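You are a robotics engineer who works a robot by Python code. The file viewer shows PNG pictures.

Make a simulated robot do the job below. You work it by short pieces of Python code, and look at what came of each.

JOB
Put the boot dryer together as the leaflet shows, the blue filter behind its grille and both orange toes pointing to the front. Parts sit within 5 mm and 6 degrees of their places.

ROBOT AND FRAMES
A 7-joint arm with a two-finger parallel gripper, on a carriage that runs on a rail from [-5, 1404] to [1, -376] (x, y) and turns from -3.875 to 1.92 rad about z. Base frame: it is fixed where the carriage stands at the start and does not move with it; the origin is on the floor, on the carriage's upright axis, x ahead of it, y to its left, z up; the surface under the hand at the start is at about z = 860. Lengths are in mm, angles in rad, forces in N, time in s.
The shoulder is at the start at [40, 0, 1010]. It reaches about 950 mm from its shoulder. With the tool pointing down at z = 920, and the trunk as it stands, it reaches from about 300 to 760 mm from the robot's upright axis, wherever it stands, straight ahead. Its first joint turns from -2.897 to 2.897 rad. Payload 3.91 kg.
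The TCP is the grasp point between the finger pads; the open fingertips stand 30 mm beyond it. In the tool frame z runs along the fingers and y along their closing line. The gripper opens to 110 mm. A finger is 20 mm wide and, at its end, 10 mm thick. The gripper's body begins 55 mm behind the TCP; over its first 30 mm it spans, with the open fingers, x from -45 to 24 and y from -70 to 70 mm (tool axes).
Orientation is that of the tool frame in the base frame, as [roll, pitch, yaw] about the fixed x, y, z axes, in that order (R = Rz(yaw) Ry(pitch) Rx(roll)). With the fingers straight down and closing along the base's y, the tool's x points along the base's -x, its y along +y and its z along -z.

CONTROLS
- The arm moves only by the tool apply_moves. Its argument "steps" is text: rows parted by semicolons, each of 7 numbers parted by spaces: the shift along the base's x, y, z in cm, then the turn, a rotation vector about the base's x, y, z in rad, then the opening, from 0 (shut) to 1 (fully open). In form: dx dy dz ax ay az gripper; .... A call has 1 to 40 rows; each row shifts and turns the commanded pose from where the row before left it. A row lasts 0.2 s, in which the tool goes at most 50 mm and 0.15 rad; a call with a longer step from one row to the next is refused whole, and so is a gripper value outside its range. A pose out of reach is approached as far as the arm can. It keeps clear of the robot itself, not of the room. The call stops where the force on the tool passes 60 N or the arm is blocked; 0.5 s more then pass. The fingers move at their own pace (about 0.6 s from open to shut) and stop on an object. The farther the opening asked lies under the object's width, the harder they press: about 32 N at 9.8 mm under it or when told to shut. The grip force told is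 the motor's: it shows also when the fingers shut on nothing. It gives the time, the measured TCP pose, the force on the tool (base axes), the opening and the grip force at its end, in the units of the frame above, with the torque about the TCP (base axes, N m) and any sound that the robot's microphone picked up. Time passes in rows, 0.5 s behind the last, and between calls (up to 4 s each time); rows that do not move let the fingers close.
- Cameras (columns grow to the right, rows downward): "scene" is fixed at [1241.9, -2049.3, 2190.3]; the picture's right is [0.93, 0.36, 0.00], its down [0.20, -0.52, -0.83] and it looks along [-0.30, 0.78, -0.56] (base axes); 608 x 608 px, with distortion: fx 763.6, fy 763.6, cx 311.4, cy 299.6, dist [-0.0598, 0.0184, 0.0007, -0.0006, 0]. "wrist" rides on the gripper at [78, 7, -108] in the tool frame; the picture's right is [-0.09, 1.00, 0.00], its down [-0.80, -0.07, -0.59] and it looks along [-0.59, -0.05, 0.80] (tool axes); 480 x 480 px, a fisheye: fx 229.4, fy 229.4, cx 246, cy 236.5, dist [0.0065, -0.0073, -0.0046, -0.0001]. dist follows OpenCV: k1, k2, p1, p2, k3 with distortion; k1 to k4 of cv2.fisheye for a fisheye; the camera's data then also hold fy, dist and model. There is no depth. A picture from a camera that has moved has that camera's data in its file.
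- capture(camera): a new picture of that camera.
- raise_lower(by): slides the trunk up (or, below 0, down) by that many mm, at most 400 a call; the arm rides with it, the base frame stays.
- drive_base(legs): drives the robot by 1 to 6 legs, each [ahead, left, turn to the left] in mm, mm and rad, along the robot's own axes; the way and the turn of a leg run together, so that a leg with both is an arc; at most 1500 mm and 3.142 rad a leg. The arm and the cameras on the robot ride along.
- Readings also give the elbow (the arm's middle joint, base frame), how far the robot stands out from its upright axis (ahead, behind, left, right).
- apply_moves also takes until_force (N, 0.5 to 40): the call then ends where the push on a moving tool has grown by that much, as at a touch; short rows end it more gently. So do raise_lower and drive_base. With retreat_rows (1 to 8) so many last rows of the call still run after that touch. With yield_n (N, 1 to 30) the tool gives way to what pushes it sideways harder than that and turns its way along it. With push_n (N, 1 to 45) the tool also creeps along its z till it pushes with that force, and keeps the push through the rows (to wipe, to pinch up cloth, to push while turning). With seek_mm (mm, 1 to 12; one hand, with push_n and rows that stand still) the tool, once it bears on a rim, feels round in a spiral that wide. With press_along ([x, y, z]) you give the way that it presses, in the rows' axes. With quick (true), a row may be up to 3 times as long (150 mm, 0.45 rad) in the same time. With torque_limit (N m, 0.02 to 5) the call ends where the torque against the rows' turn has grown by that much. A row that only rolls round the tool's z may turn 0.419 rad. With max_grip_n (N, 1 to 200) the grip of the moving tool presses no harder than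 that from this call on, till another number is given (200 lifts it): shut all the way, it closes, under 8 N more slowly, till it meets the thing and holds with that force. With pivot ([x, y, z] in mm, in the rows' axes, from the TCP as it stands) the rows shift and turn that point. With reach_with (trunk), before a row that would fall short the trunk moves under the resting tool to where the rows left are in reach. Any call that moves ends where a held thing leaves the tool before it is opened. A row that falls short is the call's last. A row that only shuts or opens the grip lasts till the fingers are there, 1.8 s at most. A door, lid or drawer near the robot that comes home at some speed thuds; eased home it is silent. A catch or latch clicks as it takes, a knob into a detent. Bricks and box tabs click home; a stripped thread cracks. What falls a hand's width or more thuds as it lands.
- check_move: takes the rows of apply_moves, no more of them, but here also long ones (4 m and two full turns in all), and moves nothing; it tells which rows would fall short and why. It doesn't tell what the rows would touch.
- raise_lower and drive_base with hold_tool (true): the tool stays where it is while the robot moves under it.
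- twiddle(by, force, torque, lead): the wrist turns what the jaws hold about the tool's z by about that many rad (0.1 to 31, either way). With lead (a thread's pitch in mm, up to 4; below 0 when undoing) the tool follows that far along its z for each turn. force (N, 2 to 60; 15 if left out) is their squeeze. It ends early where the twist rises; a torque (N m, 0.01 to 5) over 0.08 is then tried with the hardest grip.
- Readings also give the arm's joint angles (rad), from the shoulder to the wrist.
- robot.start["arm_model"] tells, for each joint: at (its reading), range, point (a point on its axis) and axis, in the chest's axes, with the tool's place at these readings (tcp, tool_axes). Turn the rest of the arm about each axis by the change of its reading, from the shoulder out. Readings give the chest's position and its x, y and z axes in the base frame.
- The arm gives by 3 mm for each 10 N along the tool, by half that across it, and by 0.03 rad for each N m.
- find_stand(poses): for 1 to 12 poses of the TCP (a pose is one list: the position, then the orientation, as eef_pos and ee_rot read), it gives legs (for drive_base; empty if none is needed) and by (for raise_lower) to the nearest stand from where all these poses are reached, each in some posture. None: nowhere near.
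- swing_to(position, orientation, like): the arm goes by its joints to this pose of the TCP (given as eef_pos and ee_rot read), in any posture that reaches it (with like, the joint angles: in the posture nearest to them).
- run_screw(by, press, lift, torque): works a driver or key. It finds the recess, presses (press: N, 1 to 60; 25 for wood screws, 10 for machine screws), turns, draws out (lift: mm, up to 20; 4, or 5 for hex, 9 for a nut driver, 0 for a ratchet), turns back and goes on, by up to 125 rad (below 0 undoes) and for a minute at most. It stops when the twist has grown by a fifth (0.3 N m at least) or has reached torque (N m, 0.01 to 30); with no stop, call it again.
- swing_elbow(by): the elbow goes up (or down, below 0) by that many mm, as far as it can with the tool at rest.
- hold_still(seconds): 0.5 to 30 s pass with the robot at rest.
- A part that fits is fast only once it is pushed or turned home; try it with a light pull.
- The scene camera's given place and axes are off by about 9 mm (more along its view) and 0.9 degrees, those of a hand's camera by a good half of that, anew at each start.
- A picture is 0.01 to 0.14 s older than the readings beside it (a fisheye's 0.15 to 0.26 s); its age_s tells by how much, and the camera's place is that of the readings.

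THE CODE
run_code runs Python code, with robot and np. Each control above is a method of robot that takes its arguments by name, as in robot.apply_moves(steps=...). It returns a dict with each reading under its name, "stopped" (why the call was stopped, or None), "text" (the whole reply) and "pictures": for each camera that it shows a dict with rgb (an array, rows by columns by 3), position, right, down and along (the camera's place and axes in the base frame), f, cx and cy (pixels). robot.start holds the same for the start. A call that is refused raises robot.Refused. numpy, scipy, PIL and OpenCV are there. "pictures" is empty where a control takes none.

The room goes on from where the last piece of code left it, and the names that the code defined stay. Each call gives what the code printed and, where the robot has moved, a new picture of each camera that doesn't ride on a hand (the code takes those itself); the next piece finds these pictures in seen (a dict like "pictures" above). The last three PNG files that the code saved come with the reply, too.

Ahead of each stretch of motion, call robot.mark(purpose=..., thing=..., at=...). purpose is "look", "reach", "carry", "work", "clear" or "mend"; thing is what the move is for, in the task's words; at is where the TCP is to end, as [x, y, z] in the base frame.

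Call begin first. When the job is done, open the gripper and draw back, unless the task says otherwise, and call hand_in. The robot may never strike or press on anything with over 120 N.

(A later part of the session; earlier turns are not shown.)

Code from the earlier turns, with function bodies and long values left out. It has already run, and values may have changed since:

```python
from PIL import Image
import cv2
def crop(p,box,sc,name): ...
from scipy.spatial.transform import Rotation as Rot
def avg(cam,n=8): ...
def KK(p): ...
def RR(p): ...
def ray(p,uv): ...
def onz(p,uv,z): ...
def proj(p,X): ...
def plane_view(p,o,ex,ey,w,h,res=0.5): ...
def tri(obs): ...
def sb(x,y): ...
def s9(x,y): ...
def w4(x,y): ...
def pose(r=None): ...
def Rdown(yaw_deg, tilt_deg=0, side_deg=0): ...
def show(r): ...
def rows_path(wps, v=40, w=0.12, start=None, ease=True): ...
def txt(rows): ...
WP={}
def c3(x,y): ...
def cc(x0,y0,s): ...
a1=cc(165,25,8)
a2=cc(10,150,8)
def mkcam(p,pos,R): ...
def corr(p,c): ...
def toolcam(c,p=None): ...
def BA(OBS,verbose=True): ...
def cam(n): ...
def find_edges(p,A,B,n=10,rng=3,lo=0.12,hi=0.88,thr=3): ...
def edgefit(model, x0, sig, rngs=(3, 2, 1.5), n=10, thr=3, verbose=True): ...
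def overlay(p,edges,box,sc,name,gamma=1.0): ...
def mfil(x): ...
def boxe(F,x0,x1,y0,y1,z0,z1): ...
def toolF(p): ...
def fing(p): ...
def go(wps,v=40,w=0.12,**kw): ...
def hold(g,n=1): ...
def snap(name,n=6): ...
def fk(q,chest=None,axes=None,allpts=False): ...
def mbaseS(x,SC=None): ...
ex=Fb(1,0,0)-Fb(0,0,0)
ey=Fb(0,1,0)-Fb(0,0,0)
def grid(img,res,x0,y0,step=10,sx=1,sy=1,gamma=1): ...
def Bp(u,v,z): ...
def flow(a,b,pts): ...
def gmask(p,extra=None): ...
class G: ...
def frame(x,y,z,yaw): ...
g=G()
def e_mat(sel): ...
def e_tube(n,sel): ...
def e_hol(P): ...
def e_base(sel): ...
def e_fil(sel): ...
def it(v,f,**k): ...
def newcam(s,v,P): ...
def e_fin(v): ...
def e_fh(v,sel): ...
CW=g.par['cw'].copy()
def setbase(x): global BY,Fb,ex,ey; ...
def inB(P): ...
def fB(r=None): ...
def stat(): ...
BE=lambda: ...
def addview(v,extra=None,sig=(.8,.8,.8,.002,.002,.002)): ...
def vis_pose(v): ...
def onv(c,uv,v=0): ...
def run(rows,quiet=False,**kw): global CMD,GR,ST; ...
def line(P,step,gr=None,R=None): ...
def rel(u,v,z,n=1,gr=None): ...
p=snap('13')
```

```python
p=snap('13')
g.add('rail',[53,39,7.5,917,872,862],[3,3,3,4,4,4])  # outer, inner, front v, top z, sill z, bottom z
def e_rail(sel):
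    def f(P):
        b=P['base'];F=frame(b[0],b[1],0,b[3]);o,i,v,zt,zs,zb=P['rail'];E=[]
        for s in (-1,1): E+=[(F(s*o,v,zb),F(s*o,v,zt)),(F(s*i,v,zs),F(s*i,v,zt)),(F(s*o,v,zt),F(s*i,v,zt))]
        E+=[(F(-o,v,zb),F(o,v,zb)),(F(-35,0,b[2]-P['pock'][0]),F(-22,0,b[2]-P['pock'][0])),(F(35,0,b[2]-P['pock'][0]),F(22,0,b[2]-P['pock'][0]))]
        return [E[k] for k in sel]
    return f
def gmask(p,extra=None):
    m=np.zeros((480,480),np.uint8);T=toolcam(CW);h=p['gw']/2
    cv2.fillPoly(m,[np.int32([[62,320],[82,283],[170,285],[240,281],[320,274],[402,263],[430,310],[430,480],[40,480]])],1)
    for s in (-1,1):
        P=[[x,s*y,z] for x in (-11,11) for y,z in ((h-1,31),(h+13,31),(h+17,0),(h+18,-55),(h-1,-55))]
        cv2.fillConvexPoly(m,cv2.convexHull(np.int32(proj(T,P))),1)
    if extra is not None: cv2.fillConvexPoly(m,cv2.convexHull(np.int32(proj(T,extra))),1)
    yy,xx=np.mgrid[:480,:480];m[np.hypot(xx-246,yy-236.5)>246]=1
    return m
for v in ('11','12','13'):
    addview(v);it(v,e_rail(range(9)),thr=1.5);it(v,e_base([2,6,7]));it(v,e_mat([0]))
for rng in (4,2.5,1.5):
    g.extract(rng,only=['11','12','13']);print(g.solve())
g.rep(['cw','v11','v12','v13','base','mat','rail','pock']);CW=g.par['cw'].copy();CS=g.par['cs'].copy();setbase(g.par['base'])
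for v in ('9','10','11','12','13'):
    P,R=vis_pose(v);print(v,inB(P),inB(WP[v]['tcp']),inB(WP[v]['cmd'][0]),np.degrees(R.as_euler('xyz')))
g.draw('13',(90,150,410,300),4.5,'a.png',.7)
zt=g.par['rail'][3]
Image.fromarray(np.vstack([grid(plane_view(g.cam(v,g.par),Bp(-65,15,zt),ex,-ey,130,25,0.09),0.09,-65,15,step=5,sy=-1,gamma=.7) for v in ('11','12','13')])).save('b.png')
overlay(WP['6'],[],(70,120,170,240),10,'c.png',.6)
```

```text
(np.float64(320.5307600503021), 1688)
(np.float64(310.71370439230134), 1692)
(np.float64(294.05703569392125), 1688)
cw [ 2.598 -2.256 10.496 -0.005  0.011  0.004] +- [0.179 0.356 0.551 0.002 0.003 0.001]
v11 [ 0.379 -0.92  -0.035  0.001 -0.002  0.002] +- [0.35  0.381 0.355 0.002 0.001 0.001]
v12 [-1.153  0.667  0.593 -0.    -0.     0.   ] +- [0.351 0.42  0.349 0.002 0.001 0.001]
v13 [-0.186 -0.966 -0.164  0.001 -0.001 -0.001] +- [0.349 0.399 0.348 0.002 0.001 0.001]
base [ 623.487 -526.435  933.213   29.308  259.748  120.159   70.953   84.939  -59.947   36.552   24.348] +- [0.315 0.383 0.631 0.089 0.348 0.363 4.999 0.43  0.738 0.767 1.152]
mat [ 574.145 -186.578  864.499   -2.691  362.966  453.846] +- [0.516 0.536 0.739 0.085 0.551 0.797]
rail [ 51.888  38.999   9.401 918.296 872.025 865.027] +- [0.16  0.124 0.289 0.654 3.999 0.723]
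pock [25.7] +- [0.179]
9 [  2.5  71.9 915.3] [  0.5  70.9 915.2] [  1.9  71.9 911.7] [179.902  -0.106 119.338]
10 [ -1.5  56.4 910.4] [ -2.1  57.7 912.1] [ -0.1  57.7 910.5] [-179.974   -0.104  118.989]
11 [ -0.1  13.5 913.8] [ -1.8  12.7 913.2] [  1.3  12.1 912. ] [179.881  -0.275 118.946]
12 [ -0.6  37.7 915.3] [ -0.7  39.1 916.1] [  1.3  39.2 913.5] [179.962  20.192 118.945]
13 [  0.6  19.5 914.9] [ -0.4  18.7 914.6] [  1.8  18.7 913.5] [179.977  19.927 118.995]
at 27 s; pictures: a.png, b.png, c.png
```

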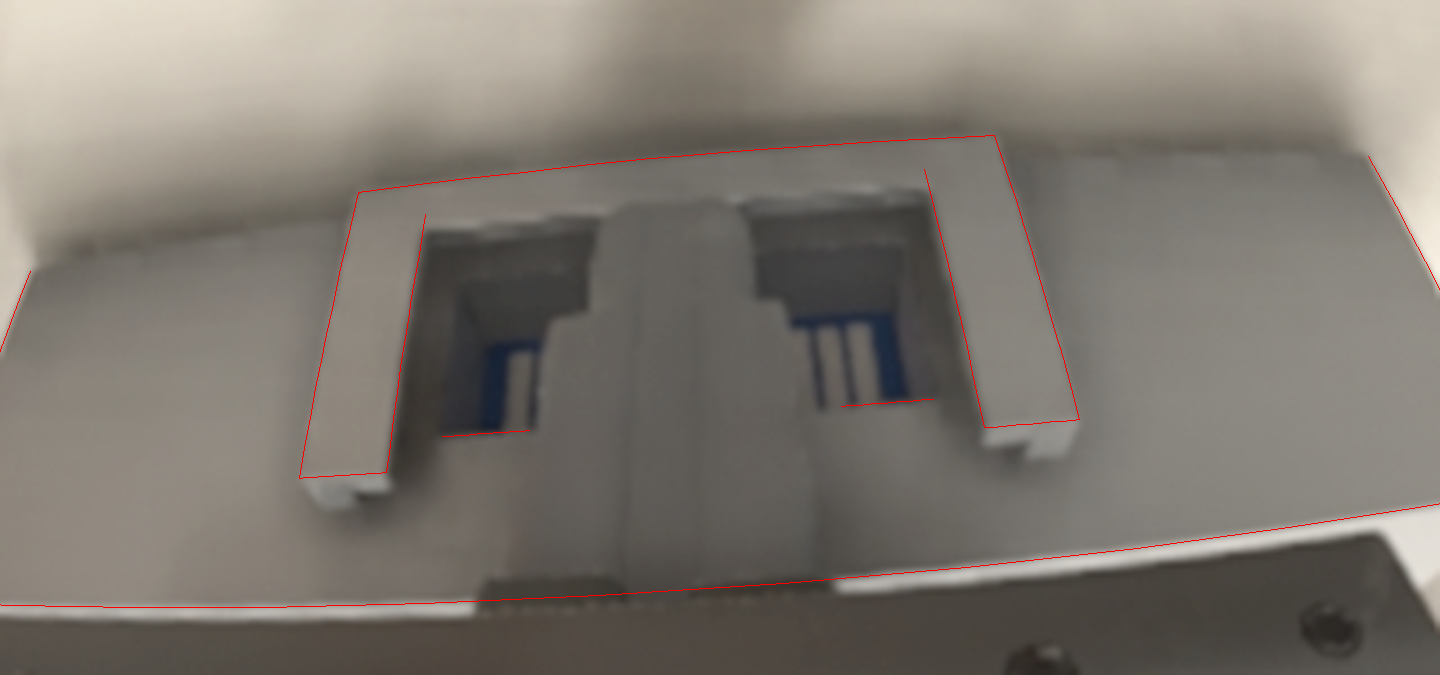

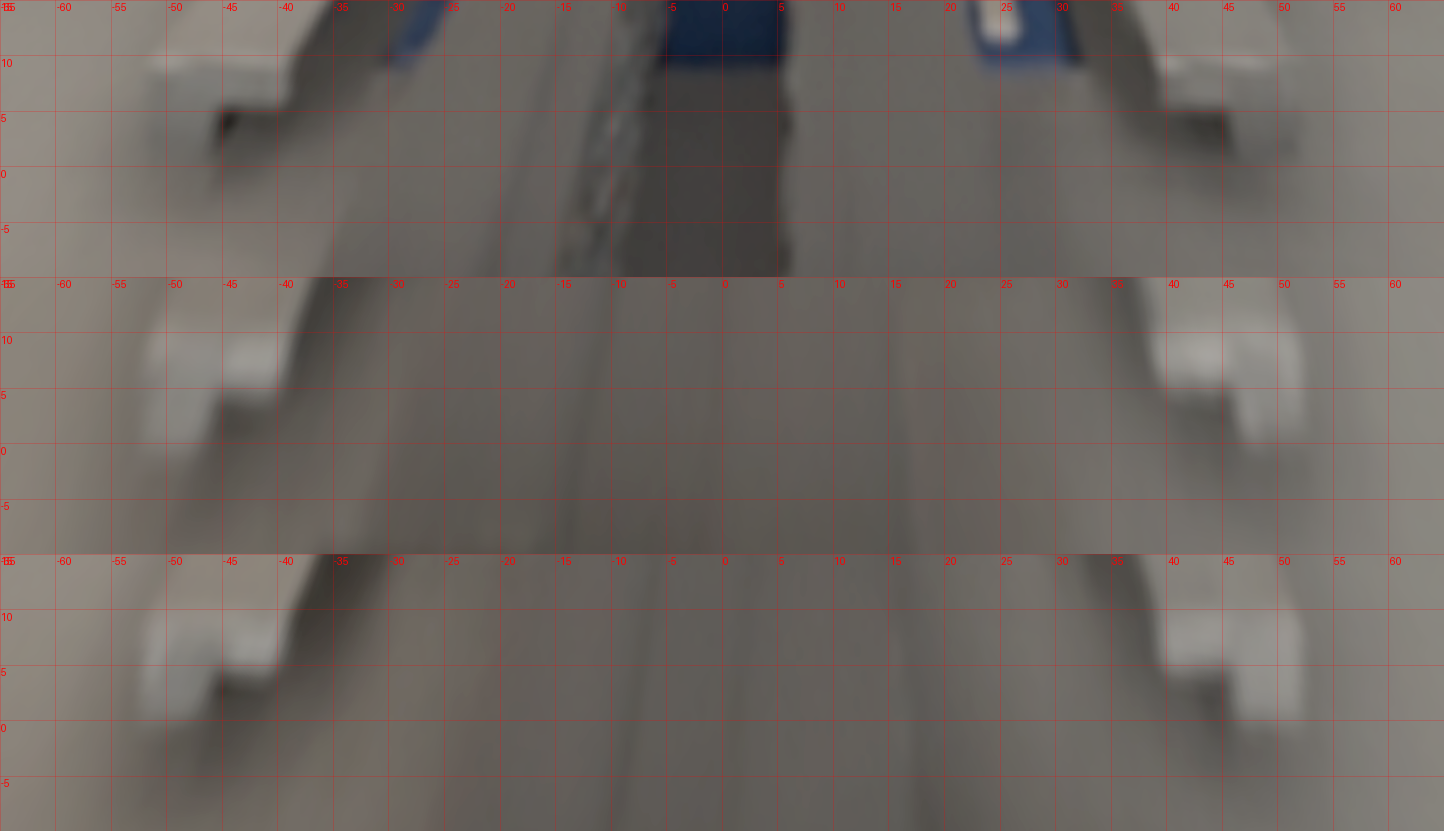

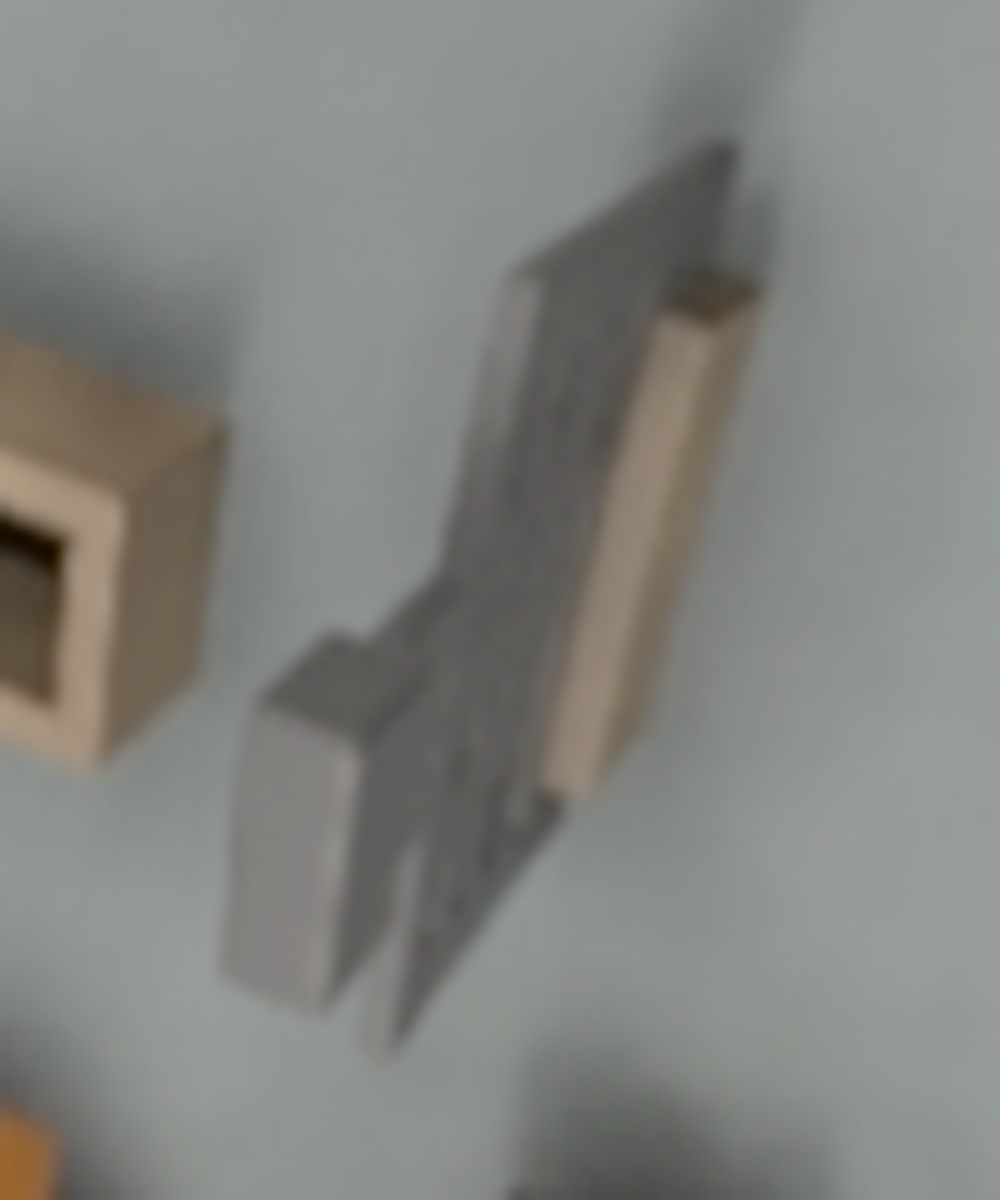

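```python
k6=cc(70,120,10);C=lambda v:g.cam(v,g.par)
print('knob +y,+x',tri([(C('6'),k6(360,742)),(C('1'),a1(1335,703)),(C('2'),a2(900,878))]))
print('knob +y,-x',tri([(C('6'),k6(252,700)),(C('1'),a1(1275,645)),(C('2'),a2(818,876))]))
print('knob -y,+x',tri([(C('6'),k6(325,1015)),(C('1'),a1(1202,845))]))
print('knob -y,-x',tri([(C('6'),k6(220,975)),(C('1'),a1(1140,792))]))
print('plate top +y',tri([(C('6'),k6(522,272)),(C('1'),a1(1365,528)),(C('2'),a2(880,490))]))
print('plate top -y',tri([(C('6'),k6(378,1058)),(C('1'),a1(992,912))]))
print('plate bot +y',tri([(C('6'),k6(732,138)),(C('1'),a1(1255,508)),(C('2'),a2(1030,292))]))
g.add('gr',[601,-45,925,-2.8, 90,4,60, 30,12,955,16,0],[9,9,9,3, 5,1,5, 3,3,9,5,3])
def gr_edges(F,x):
    w,t,h,kw,kt,kz,kh,ko=x[4]/2,x[5]/2,x[6],x[7]/2,x[8]/2,x[9]-x[2],x[10],x[11]
    E=boxe(F,ko-kt,ko+kt,-kw,kw,kz,kz) #0 -y,1 +x,2 +y,3 -x
    E+=[(F(-t,kw+3,0),F(-t,w,0)),(F(t,kw+3,0),F(t,w,0)),(F(-t,w,0),F(-t,w,-h)),(F(t,w,0),F(t,w,-h)),(F(-t,-w,0),F(-t,-w,-h)),(F(t,-w,0),F(t,-w,-h))] #4..9
    E+=[(F(ko-kt,kw,kz),F(ko-kt,kw,kz-kh)),(F(-t,kw,0),F(-t,kw,kz-kh)),(F(t,-w,0),F(t,-kw-8,0))] #10..12
    return E
def e_gr(sel): return lambda P:[gr_edges(frame(*P['gr'][:4]),P['gr'])[k] for k in sel]
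```

```text
knob +y,+x (array([611.424, -33.115, 952.425]), [1.5, 0.8, 2.3])
knob +y,-x (array([599.887, -33.321, 951.83 ]), [1.4, 1.6, 2.9])
knob -y,+x (array([609.724, -61.637, 951.615]), [0.6, 0.6])
knob -y,-x (array([597.891, -61.863, 951.264]), [0.4, 0.4])
plate top +y (array([606.022,  -2.887, 923.266]), [1.8, 0.6, 2.3])
plate top -y (array([601.383, -91.52 , 921.559]), [0.1, 0.1])
plate bot +y (array([603.8  ,  -2.771, 871.939]), [1.7, 1.4, 2.6])
at 27 s; pictures: none, as the robot has not moved
```

```python
robot.mark(purpose='reach',thing='grille',at=[604.7,-47.5,967])
r=go([(Bp(2,42,925),Rdown(BY+90,-20),0.05),(Bp(15,90,975),Rdown(BY+93,-17),0.3),([585,-330,1015],Rdown(135,-12),0.5)],v=35)
```

```text
{'stopped': None, 'time_s': 29.7, 'eef_pos': [583.6, -332.3, 1017.6], 'ee_rot': [3.139, 0.208, 2.351], 'ft_force': [-0.3, -0.6, 0.2], 'ft_torque': [0.0, 0.02, 0.0], 'gripper_width': 53.4, 'finger_force': 0.0, 'joint angles': [-0.106, 0.386, 0.031, 1.656, -0.209, 0.979, 1.018], 'elbow': [215.1, -344.4, 1347.0]}
["joints allow a turn about the tool's z of: [2.967, -4.538]", 'trunk travel left (down, up): [-455.0, 135.0]', 'robot x, y, heading: [1.1, -360.0, -0.016]', 'chest position: [0.8, -360.7, 1009.7]']
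meas-cmd [-1.4 -2.3  2.6] [ 0.16 -0.04 -0.27]
at 30 s; pictures: scene
```

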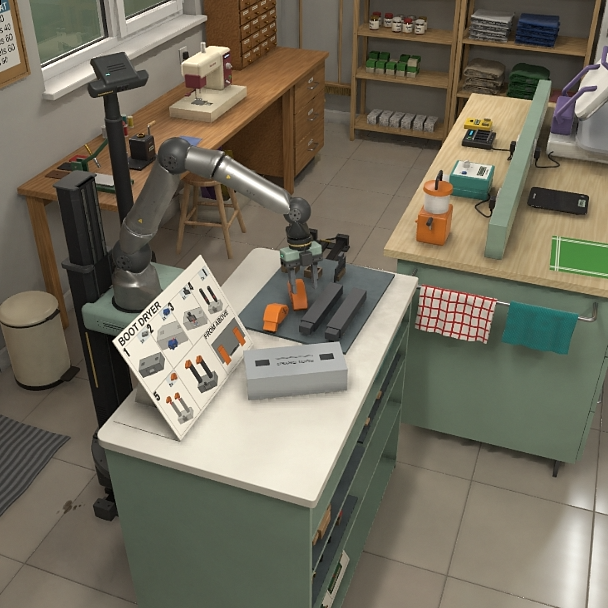

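```python
p=snap('14');crop(p,(0,0,480,320),3,'a.png')
r=go([([595,-150,1030],Rdown(162,-3),0.5),([604.7,-46,1012],Rdown(177.2),0.5)],v=40)
```

```text
{'stopped': None, 'time_s': 32.1, 'eef_pos': [604.8, -47.8, 1016.2], 'ee_rot': [-3.14, -0.005, 3.086], 'ft_force': [0.5, 0.6, 0.7], 'ft_torque': [0.02, 0.0, 0.0], 'gripper_width': 53.4, 'finger_force': 0.1, 'joint angles': [-0.387, 0.763, 0.267, 1.037, -0.187, 1.367, 0.665], 'elbow': [305.6, -246.3, 1258.7]}
["joints allow a turn about the tool's z of: [2.618, -4.014]", 'trunk travel left (down, up): [-455.0, 135.0]', 'robot x, y, heading: [1.1, -360.0, -0.016]', 'chest position: [0.9, -360.6, 1009.7]']
meas-cmd [ 0.1 -1.8  4.2] [-0.08  0.29 -0.38]
at 32 s; pictures: scene, a.png
```

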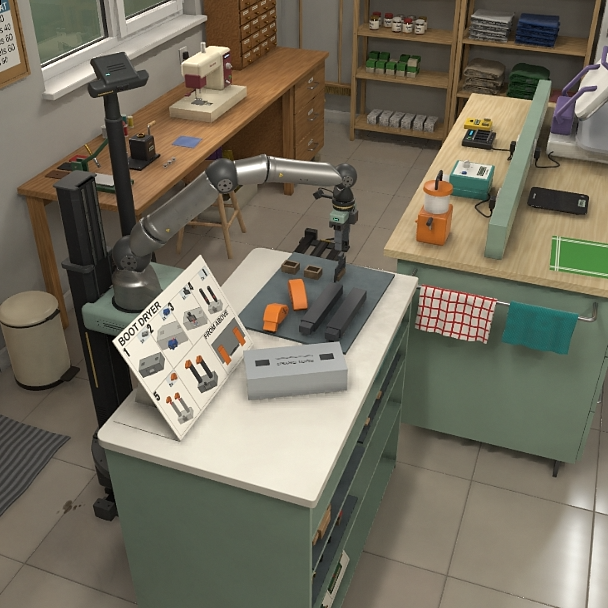

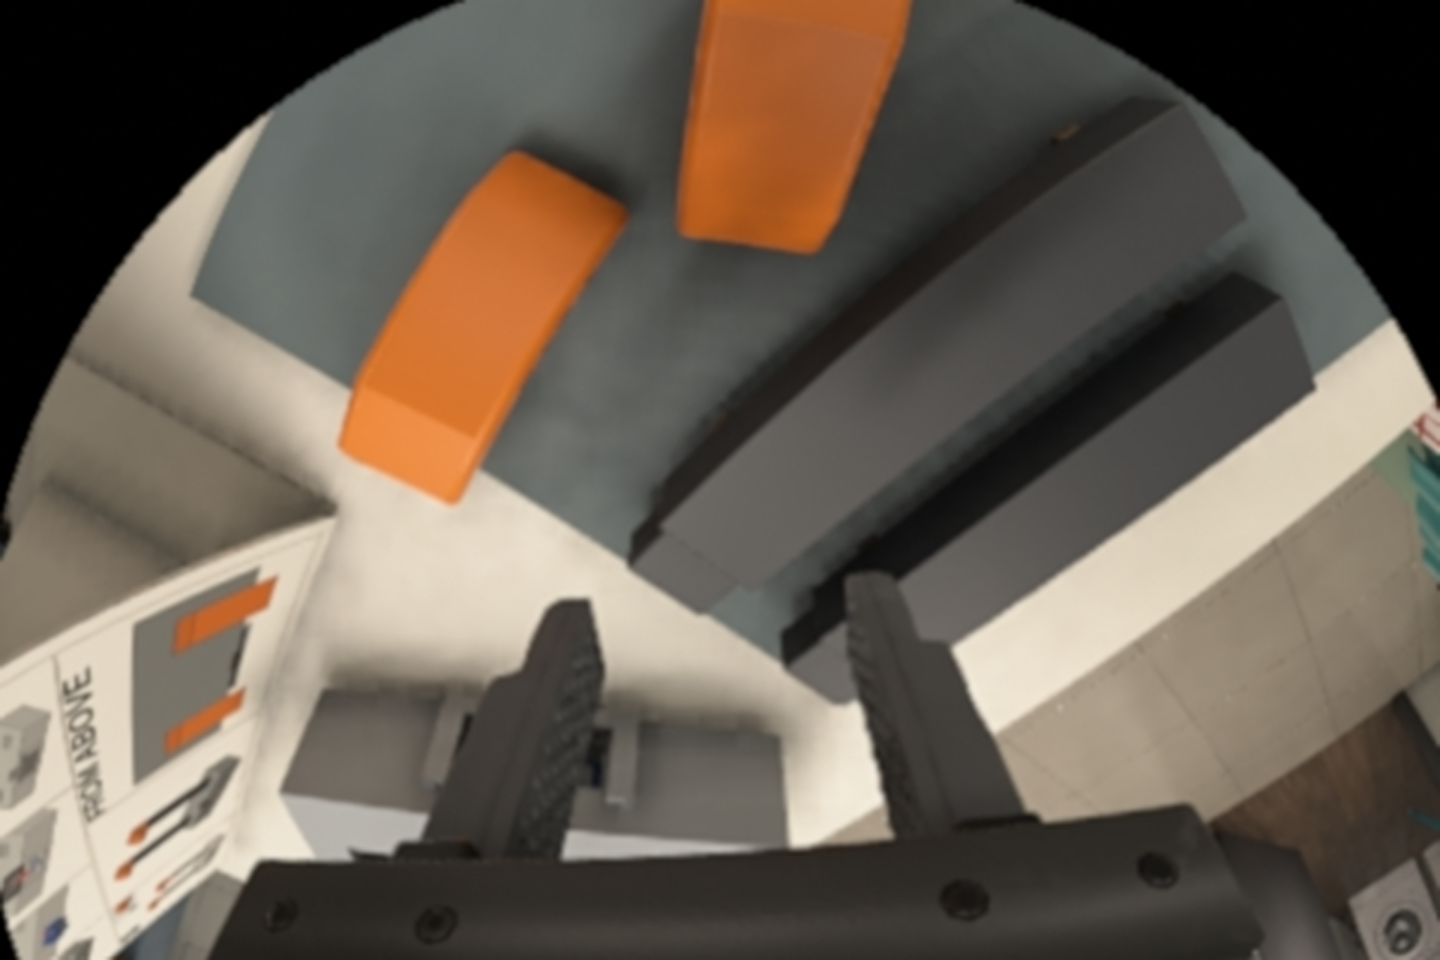

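```python
p=snap('15');crop(p,(0,0,480,320),3,'a.png');overlay(p,[],(160,130,330,270),8,'b.png',.6)
```

```text
at 32 s; pictures: a.png, b.png
```

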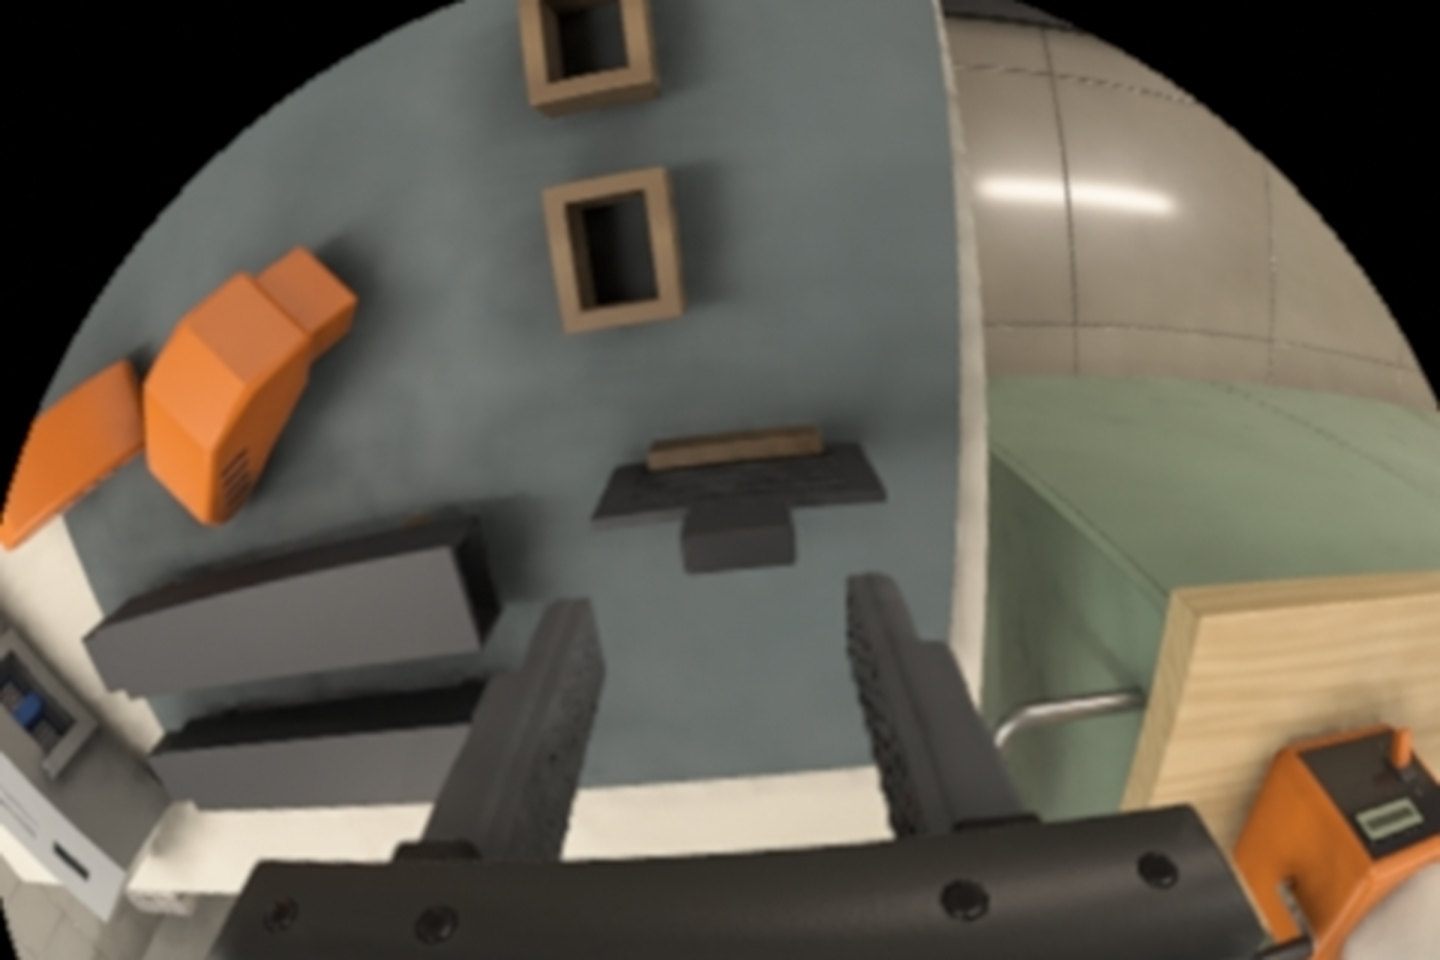

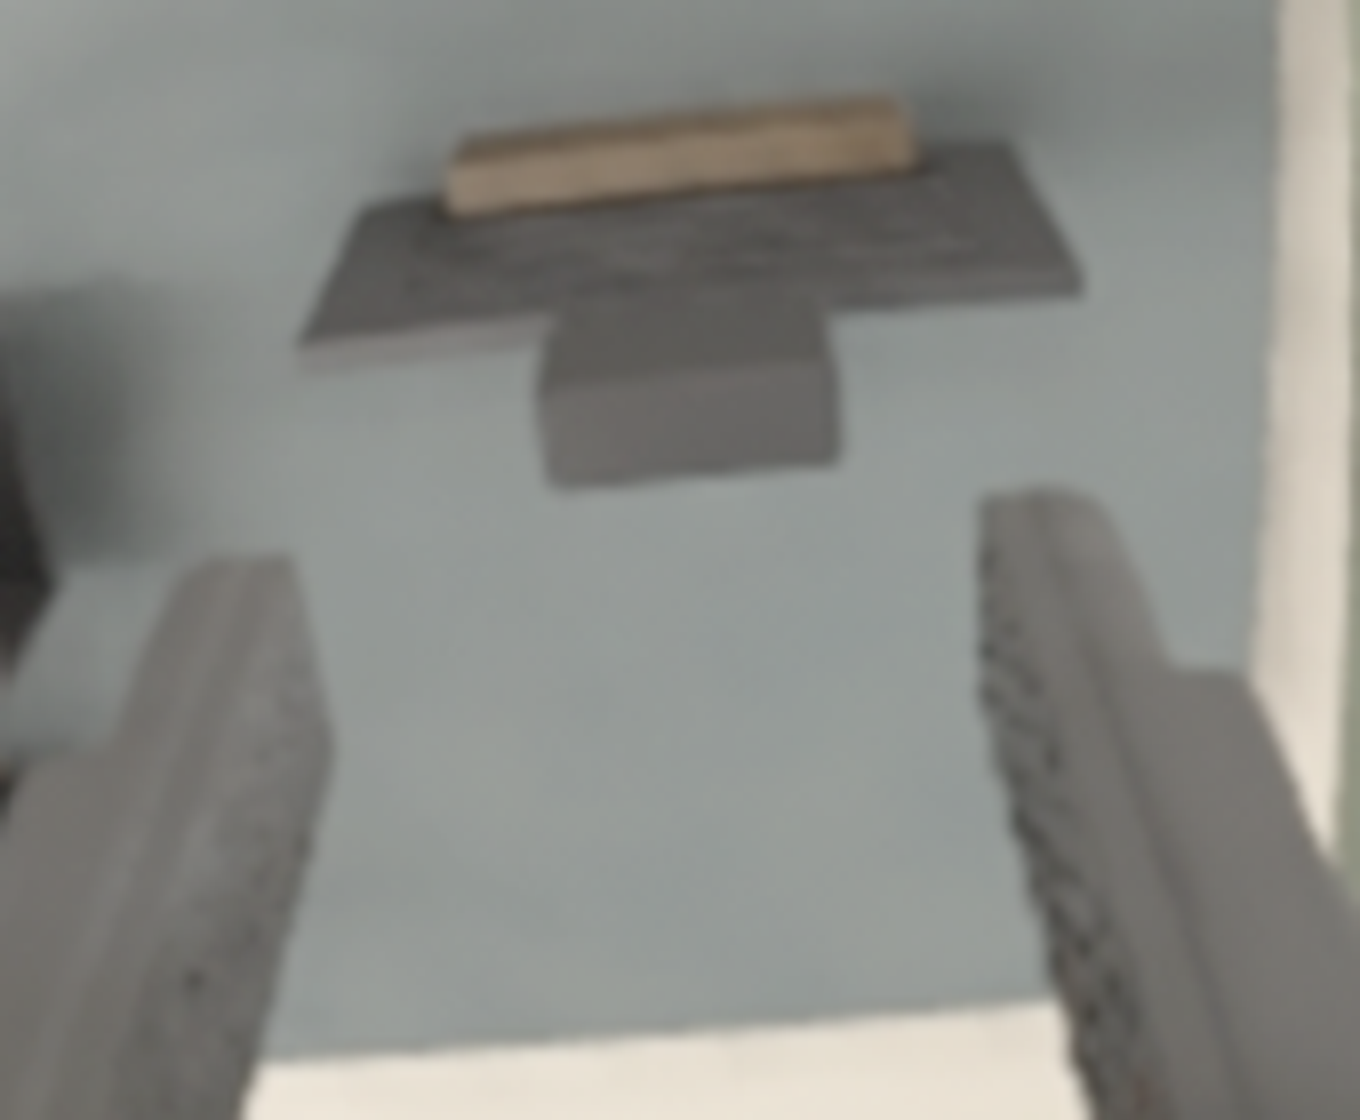

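```python
addview('14');addview('15')
it('14',e_mat([0,3]));it('14',e_tube('t1',[1,2,3]),thr=1.5);it('14',e_tube('t2',[1,2,3]),thr=1.5);it('14',e_base([2,3,6,7]))
it('15',e_mat([1,2]));it('15',e_tube('t1',[1,2,3]),thr=1.5);it('15',e_tube('t2',[1,3]),thr=1.5);it('15',e_hol);it('15',e_base([1,2,7]))
g.add('gr',[604,-47,922,-2.8, 90,4,55, 30,12,952,16,0,0],[9,9,9,3, 3,.3,5, 3,3,9,5,3,3])
def grF(x):
    R=Rot.from_euler('yz',np.radians([x[12],x[3]])).as_matrix();return lambda *v:x[:3]+R@np.array(v)
def e_gr(sel):
    def f(P):
        x=P['gr'];F=grF(x);E=gr_edges(F,x);w,t,h=x[4]/2,x[5]/2,x[6]
        E+=[(F(-t,33,-h),F(-t,w,-h)),(F(-t,-33,-h),F(-t,-w,-h)),(F(t,33,-h),F(t,w,-h))] #13..15
        return [E[k] for k in sel]
    return f
it('15',e_gr([0,1,2,3,5,6,8,12,13,14]),thr=1.2);it('6',e_gr([0,1,2,3,4,5,6,9,10,11,15]),thr=1.2);it('1',e_gr([0,1,2,3,5,6,8,10,13,14]),thr=1.2);it('2',e_gr([2,3,4,6,10,11,15]),thr=1.2)
for rng in (3,2,1.5):
    g.extract(rng,only=['14','15','1','2','6']);print(g.solve())
def upd():
    global CW,CS
    CW=g.par['cw'].copy();CS=g.par['cs'].copy();setbase(g.par['base'])
g.rep(['cw','drv','v1','v2','v6','v14','v15','base','mat','gr','t1','t2','tdim']);upd()
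for v in ('14','15'):
    P,R=vis_pose(v);print(v,P,WP[v]['tcp'],WP[v]['cmd'][0],np.degrees(R.as_euler('xyz')))
g.draw('15',(0,0,480,320),3,'a.png',.7);g.draw('15',(180,130,310,210),10,'b.png',.6);g.draw('6',(70,120,170,240),8,'c.png',.6)
```

```text
(np.float64(584.0905476176813), 2140)
(np.float64(436.8181903775953), 2108)
(np.float64(393.7066489838659), 2092)
cw [ 2.814 -2.557 11.116 -0.007  0.012  0.004] +- [0.162 0.341 0.534 0.002 0.002 0.001]
drv [ 1.459 -1.901 -0.512  0.006] +- [0.584 0.61  0.532 0.001]
v1 [-0.79   0.817 -1.673  0.002  0.004 -0.012] +- [0.666 0.613 0.488 0.002 0.002 0.001]
v2 [-0.159 -0.882  0.721 -0.     0.003 -0.008] +- [0.493 0.594 0.539 0.002 0.002 0.001]
v6 [ 0.458 -0.554 -1.717 -0.001  0.002  0.008] +- [0.573 0.614 0.738 0.002 0.002 0.002]
v14 [-0.293 -0.444 -0.773 -0.     0.001 -0.001] +- [0.432 0.426 0.37  0.001 0.001 0.001]
v15 [ 1.734  0.845 -2.71  -0.002 -0.008  0.004] +- [0.522 0.496 0.483 0.001 0.001 0.001]
base [ 623.803 -526.584  932.998   29.239  259.94   120.076   70.524   84.936  -59.851   36.55    24.295] +- [0.304 0.365 0.613 0.083 0.321 0.361 4.996 0.428 0.732 0.766 1.143]
mat [ 574.375 -187.774  864.58    -2.689  362.181  451.997] +- [0.41  0.434 0.67  0.073 0.496 0.658]
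gr [603.594 -48.789 920.995  -2.912  90.048   3.904  56.02   29.352  11.438 951.125  15.627   0.561   1.033] +- [0.504 0.519 0.764 0.188 0.509 0.191 1.058 0.337 0.163 0.706 4.997 0.223 0.278]
t1 [ 612.488 -370.234  906.091   -3.274] +- [0.289 0.333 0.633 0.092]
t2 [ 691.076 -373.8    906.195   -2.814] +- [0.324 0.34  0.644 0.103]
tdim [ 43.78  220.465] +- [0.102 0.42 ]
14 [ 584.177 -330.303 1017.19 ] [ 583.6 -332.3 1017.6] [ 585. -330. 1015.] [179.826  11.848 134.772]
15 [ 605.712  -46.16  1017.86 ] [ 604.8  -47.8 1016.2] [ 604.7  -46.  1012. ] [-179.657   -0.094  176.23 ]
at 32 s; pictures: a.png, b.png, c.png
```

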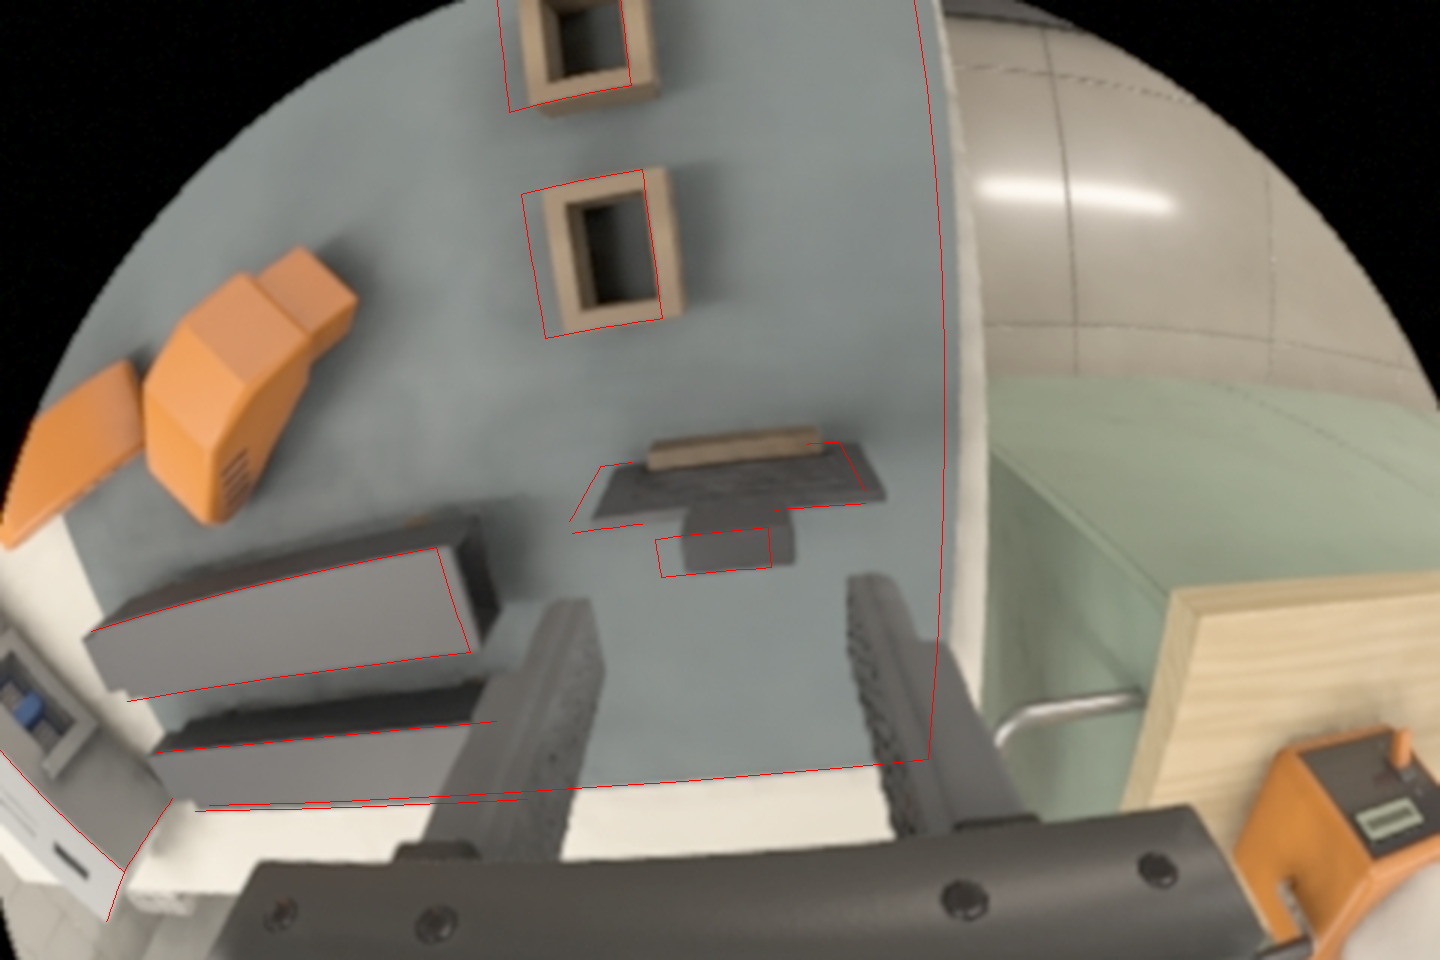

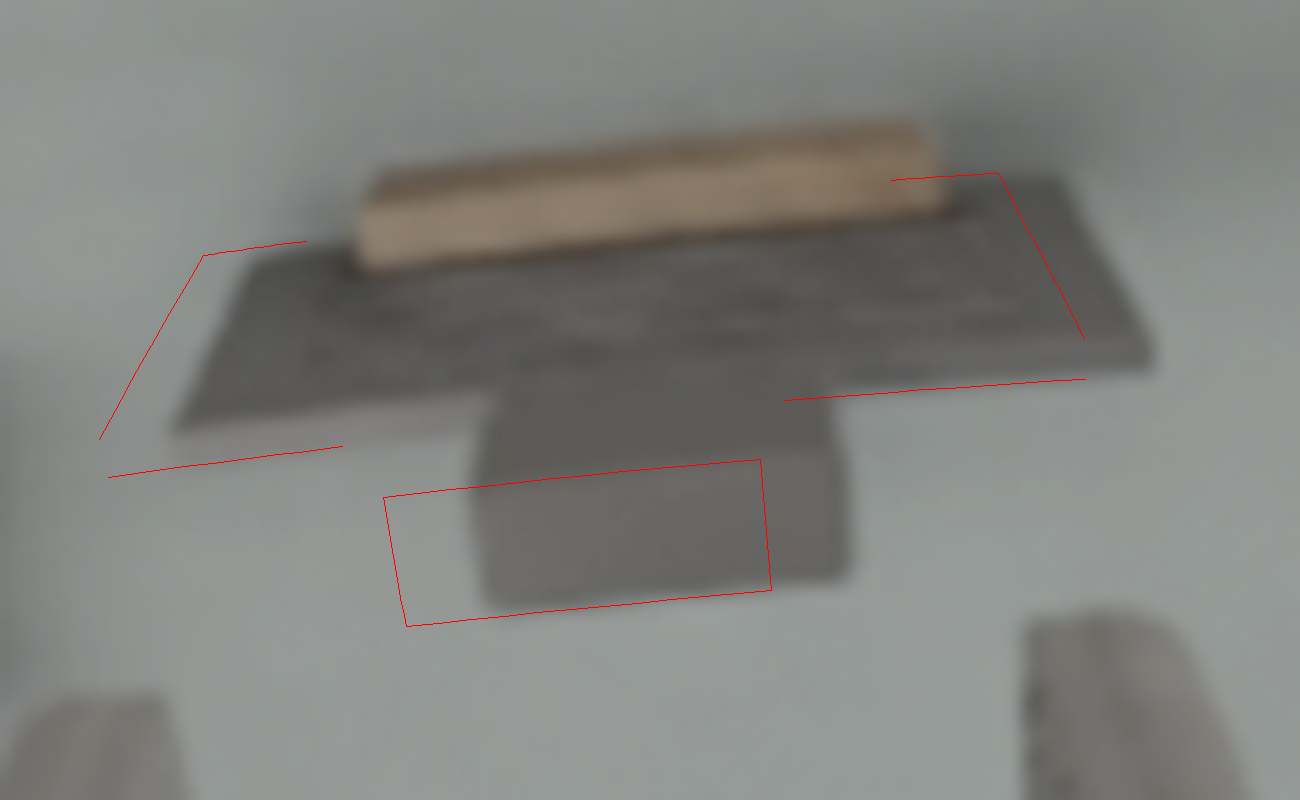

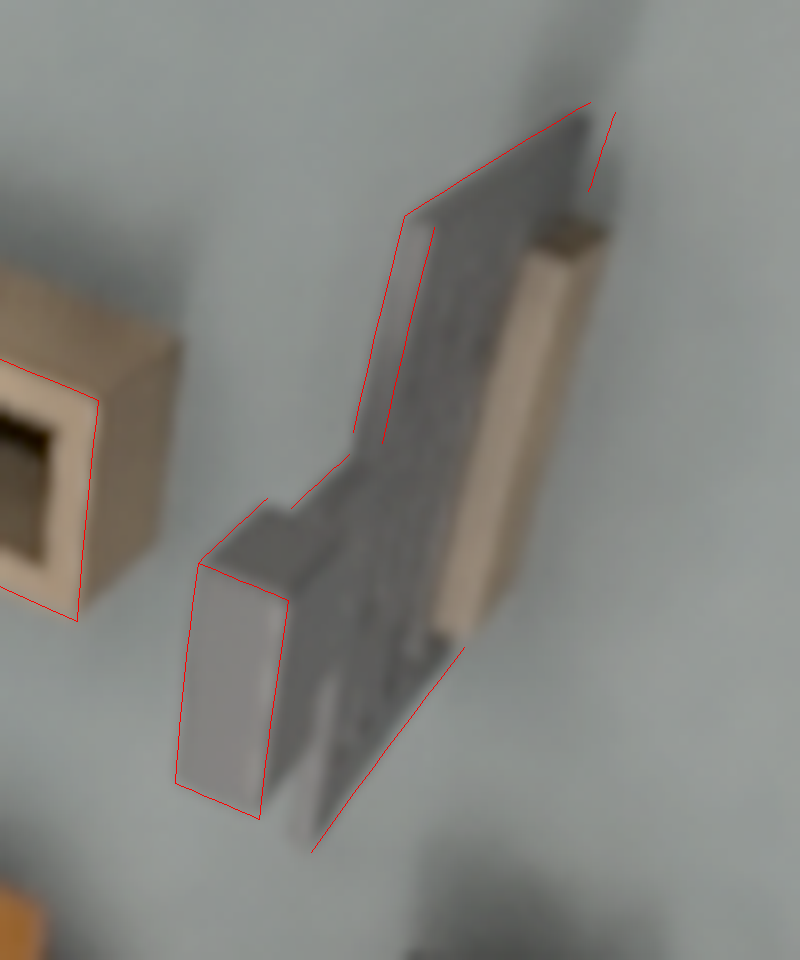

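```python
g.sig['v15']=np.array([8,8,8,.01,.01,.01]);g.par['v15']=np.array([-5.,0,0,0,0,0]);g.sig['drv']=np.array([8,8,3,.01])
for i in g.items:
    if i['v']=='15': i['d']=np.zeros((0,6))
g.solve();g.par['v15']=np.array([-5.,0,0,0,0,0])
for rng in (4,3,2):
    g.extract(rng,only=['15']);print(g.solve(['v15'],[i for i in g.items if i['v']=='15']),g.par['v15'])
for rng in (2.5,1.5):
    g.extract(rng);print(g.solve())
g.rep();upd()
for v in ('14','15'):
    P,R=vis_pose(v);print(v,P,WP[v]['tcp'],WP[v]['cmd'][0],np.degrees(R.as_euler('xyz')))
g.draw('15',(0,0,480,320),3,'a.png',.7);g.draw('15',(180,130,310,210),10,'b.png',.6);g.draw('14',(0,0,480,320),3,'c.png',.7)
```

```text
(np.float64(47.27779918291303), 220) [-3.26   2.604 -2.736  0.002 -0.008  0.005]
(np.float64(46.08006106518036), 218) [-3.195  2.647 -2.712  0.002 -0.009  0.004]
(np.float64(43.20827001149876), 218) [-3.186  2.645 -2.694  0.002 -0.009  0.004]
(np.float64(460.0205920542529), 2178)
(np.float64(339.04523208307313), 2142)
cw [ 2.579 -2.329 10.566 -0.007  0.012  0.004] +- [0.174 0.347 0.537 0.002 0.002 0.001]
cs [-4.543  4.63  14.173  0.001  0.013  0.005] +- [4.042 3.802 3.918 0.002 0.002 0.002]
lens [-0.004 -0.277  0.04 ] +- [0.001 0.472 0.388]
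drv [ 1.073 -0.585  0.713  0.005] +- [0.662 0.711 0.658 0.002]
v0 [ 0.134 -0.203  0.116  0.001 -0.001  0.002] +- [0.541 0.517 0.503 0.001 0.001 0.001]
v1 [-1.18   0.54  -1.897  0.001  0.004 -0.012] +- [0.66  0.629 0.5   0.002 0.002 0.001]
v2 [ 0.07  -1.145  0.813 -0.001  0.002 -0.007] +- [0.495 0.602 0.551 0.002 0.002 0.001]
v3 [ 0.807  0.694  0.503 -0.001  0.002  0.   ] +- [0.396 0.404 0.465 0.001 0.001 0.001]
v4 [-0.418 -0.082  0.064 -0.    -0.     0.   ] +- [0.397 0.408 0.572 0.001 0.001 0.001]
v6 [ 0.884 -1.247 -1.921 -0.001  0.     0.007] +- [0.563 0.617 0.715 0.002 0.002 0.002]
v7 [ 0.434  0.39  -0.052 -0.     0.002 -0.001] +- [0.361 0.37  0.39  0.001 0.001 0.001]
v8c [-0.113  0.225  0.381 -0.002 -0.001 -0.001] +- [0.325 0.345 0.344 0.001 0.001 0.001]
mat [ 574.169 -186.763  864.718   -2.695  362.812  453.62 ] +- [0.481 0.484 0.687 0.083 0.527 0.67 ]
t1 [ 612.343 -370.027  906.423   -3.285] +- [0.306 0.348 0.646 0.103]
t2 [ 691.015 -373.584  906.527   -2.793] +- [0.336 0.352 0.657 0.112]
tdim [ 43.798 221.074] +- [0.105 0.453]
base [ 623.589 -526.46   933.208   29.324  259.746  120.138   70.58    84.984  -59.964   36.475   24.27 ] +- [0.307 0.375 0.617 0.088 0.324 0.363 4.997 0.43  0.737 0.769 1.15 ]
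fil [717.709  -2.502 895.061   8.866  68.559  42.023  27.061  13.766  14.512] +- [0.712 0.722 0.818 0.296 0.221 0.315 0.281 0.158 0.234]
hol [439.236 -69.571 891.888  -2.735  80.385  50.217  38.273] +- [0.677 0.685 0.713 0.134 0.207 0.168 0.135]
pock [25.603] +- [0.172]
fin [ 9.569 29.876  0.272] +- [0.081 0.471 0.104]
fh [-13.662   0.022   6.491  -0.193   0.263] +- [0.338 0.116 0.661 0.337 0.307]
v9 [ 0.506 -0.039 -0.935  0.001  0.001  0.001] +- [0.38  0.389 0.501 0.002 0.002 0.001]
v10 [ 0.05  -0.045 -0.106 -0.     0.    -0.   ] +- [0.455 0.571 0.688 0.002 0.002 0.002]
rail [ 51.911  39.019   9.296 918.164 872.066 865.044] +- [0.159 0.124 0.285 0.641 4.    0.711]
v11 [ 0.46  -0.847  0.106  0.001 -0.002  0.002] +- [0.346 0.372 0.342 0.002 0.001 0.001]
v12 [-1.106  0.814  0.699 -0.    -0.     0.   ] +- [0.345 0.411 0.338 0.002 0.001 0.001]
v13 [-0.098 -0.966 -0.008  0.001 -0.001 -0.001] +- [0.343 0.389 0.337 0.002 0.001 0.001]
gr [603.236 -47.156 921.673  -2.63   89.532   3.998  50.932  29.439  11.579 951.91   15.954  -0.089   2.058] +- [0.638 0.617 0.796 0.169 0.382 0.187 0.727 0.245 0.156 0.752 5.    0.192 0.212]
v14 [-0.153 -0.146 -1.53   0.    -0.    -0.   ] +- [0.448 0.442 0.398 0.001 0.001 0.001]
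v15 [-3.374  1.417 -3.325 -0.001 -0.007  0.004] +- [0.706 0.719 0.64  0.002 0.002 0.001]
14 [ 583.922 -329.988 1017.88 ] [ 583.6 -332.3 1017.6] [ 585. -330. 1015.] [179.846  11.824 134.726]
15 [ 605.061  -51.085 1018.609] [ 604.8  -47.8 1016.2] [ 604.7  -46.  1012. ] [-179.696   -0.116  176.298]
at 32 s; pictures: a.png, b.png, c.png
```

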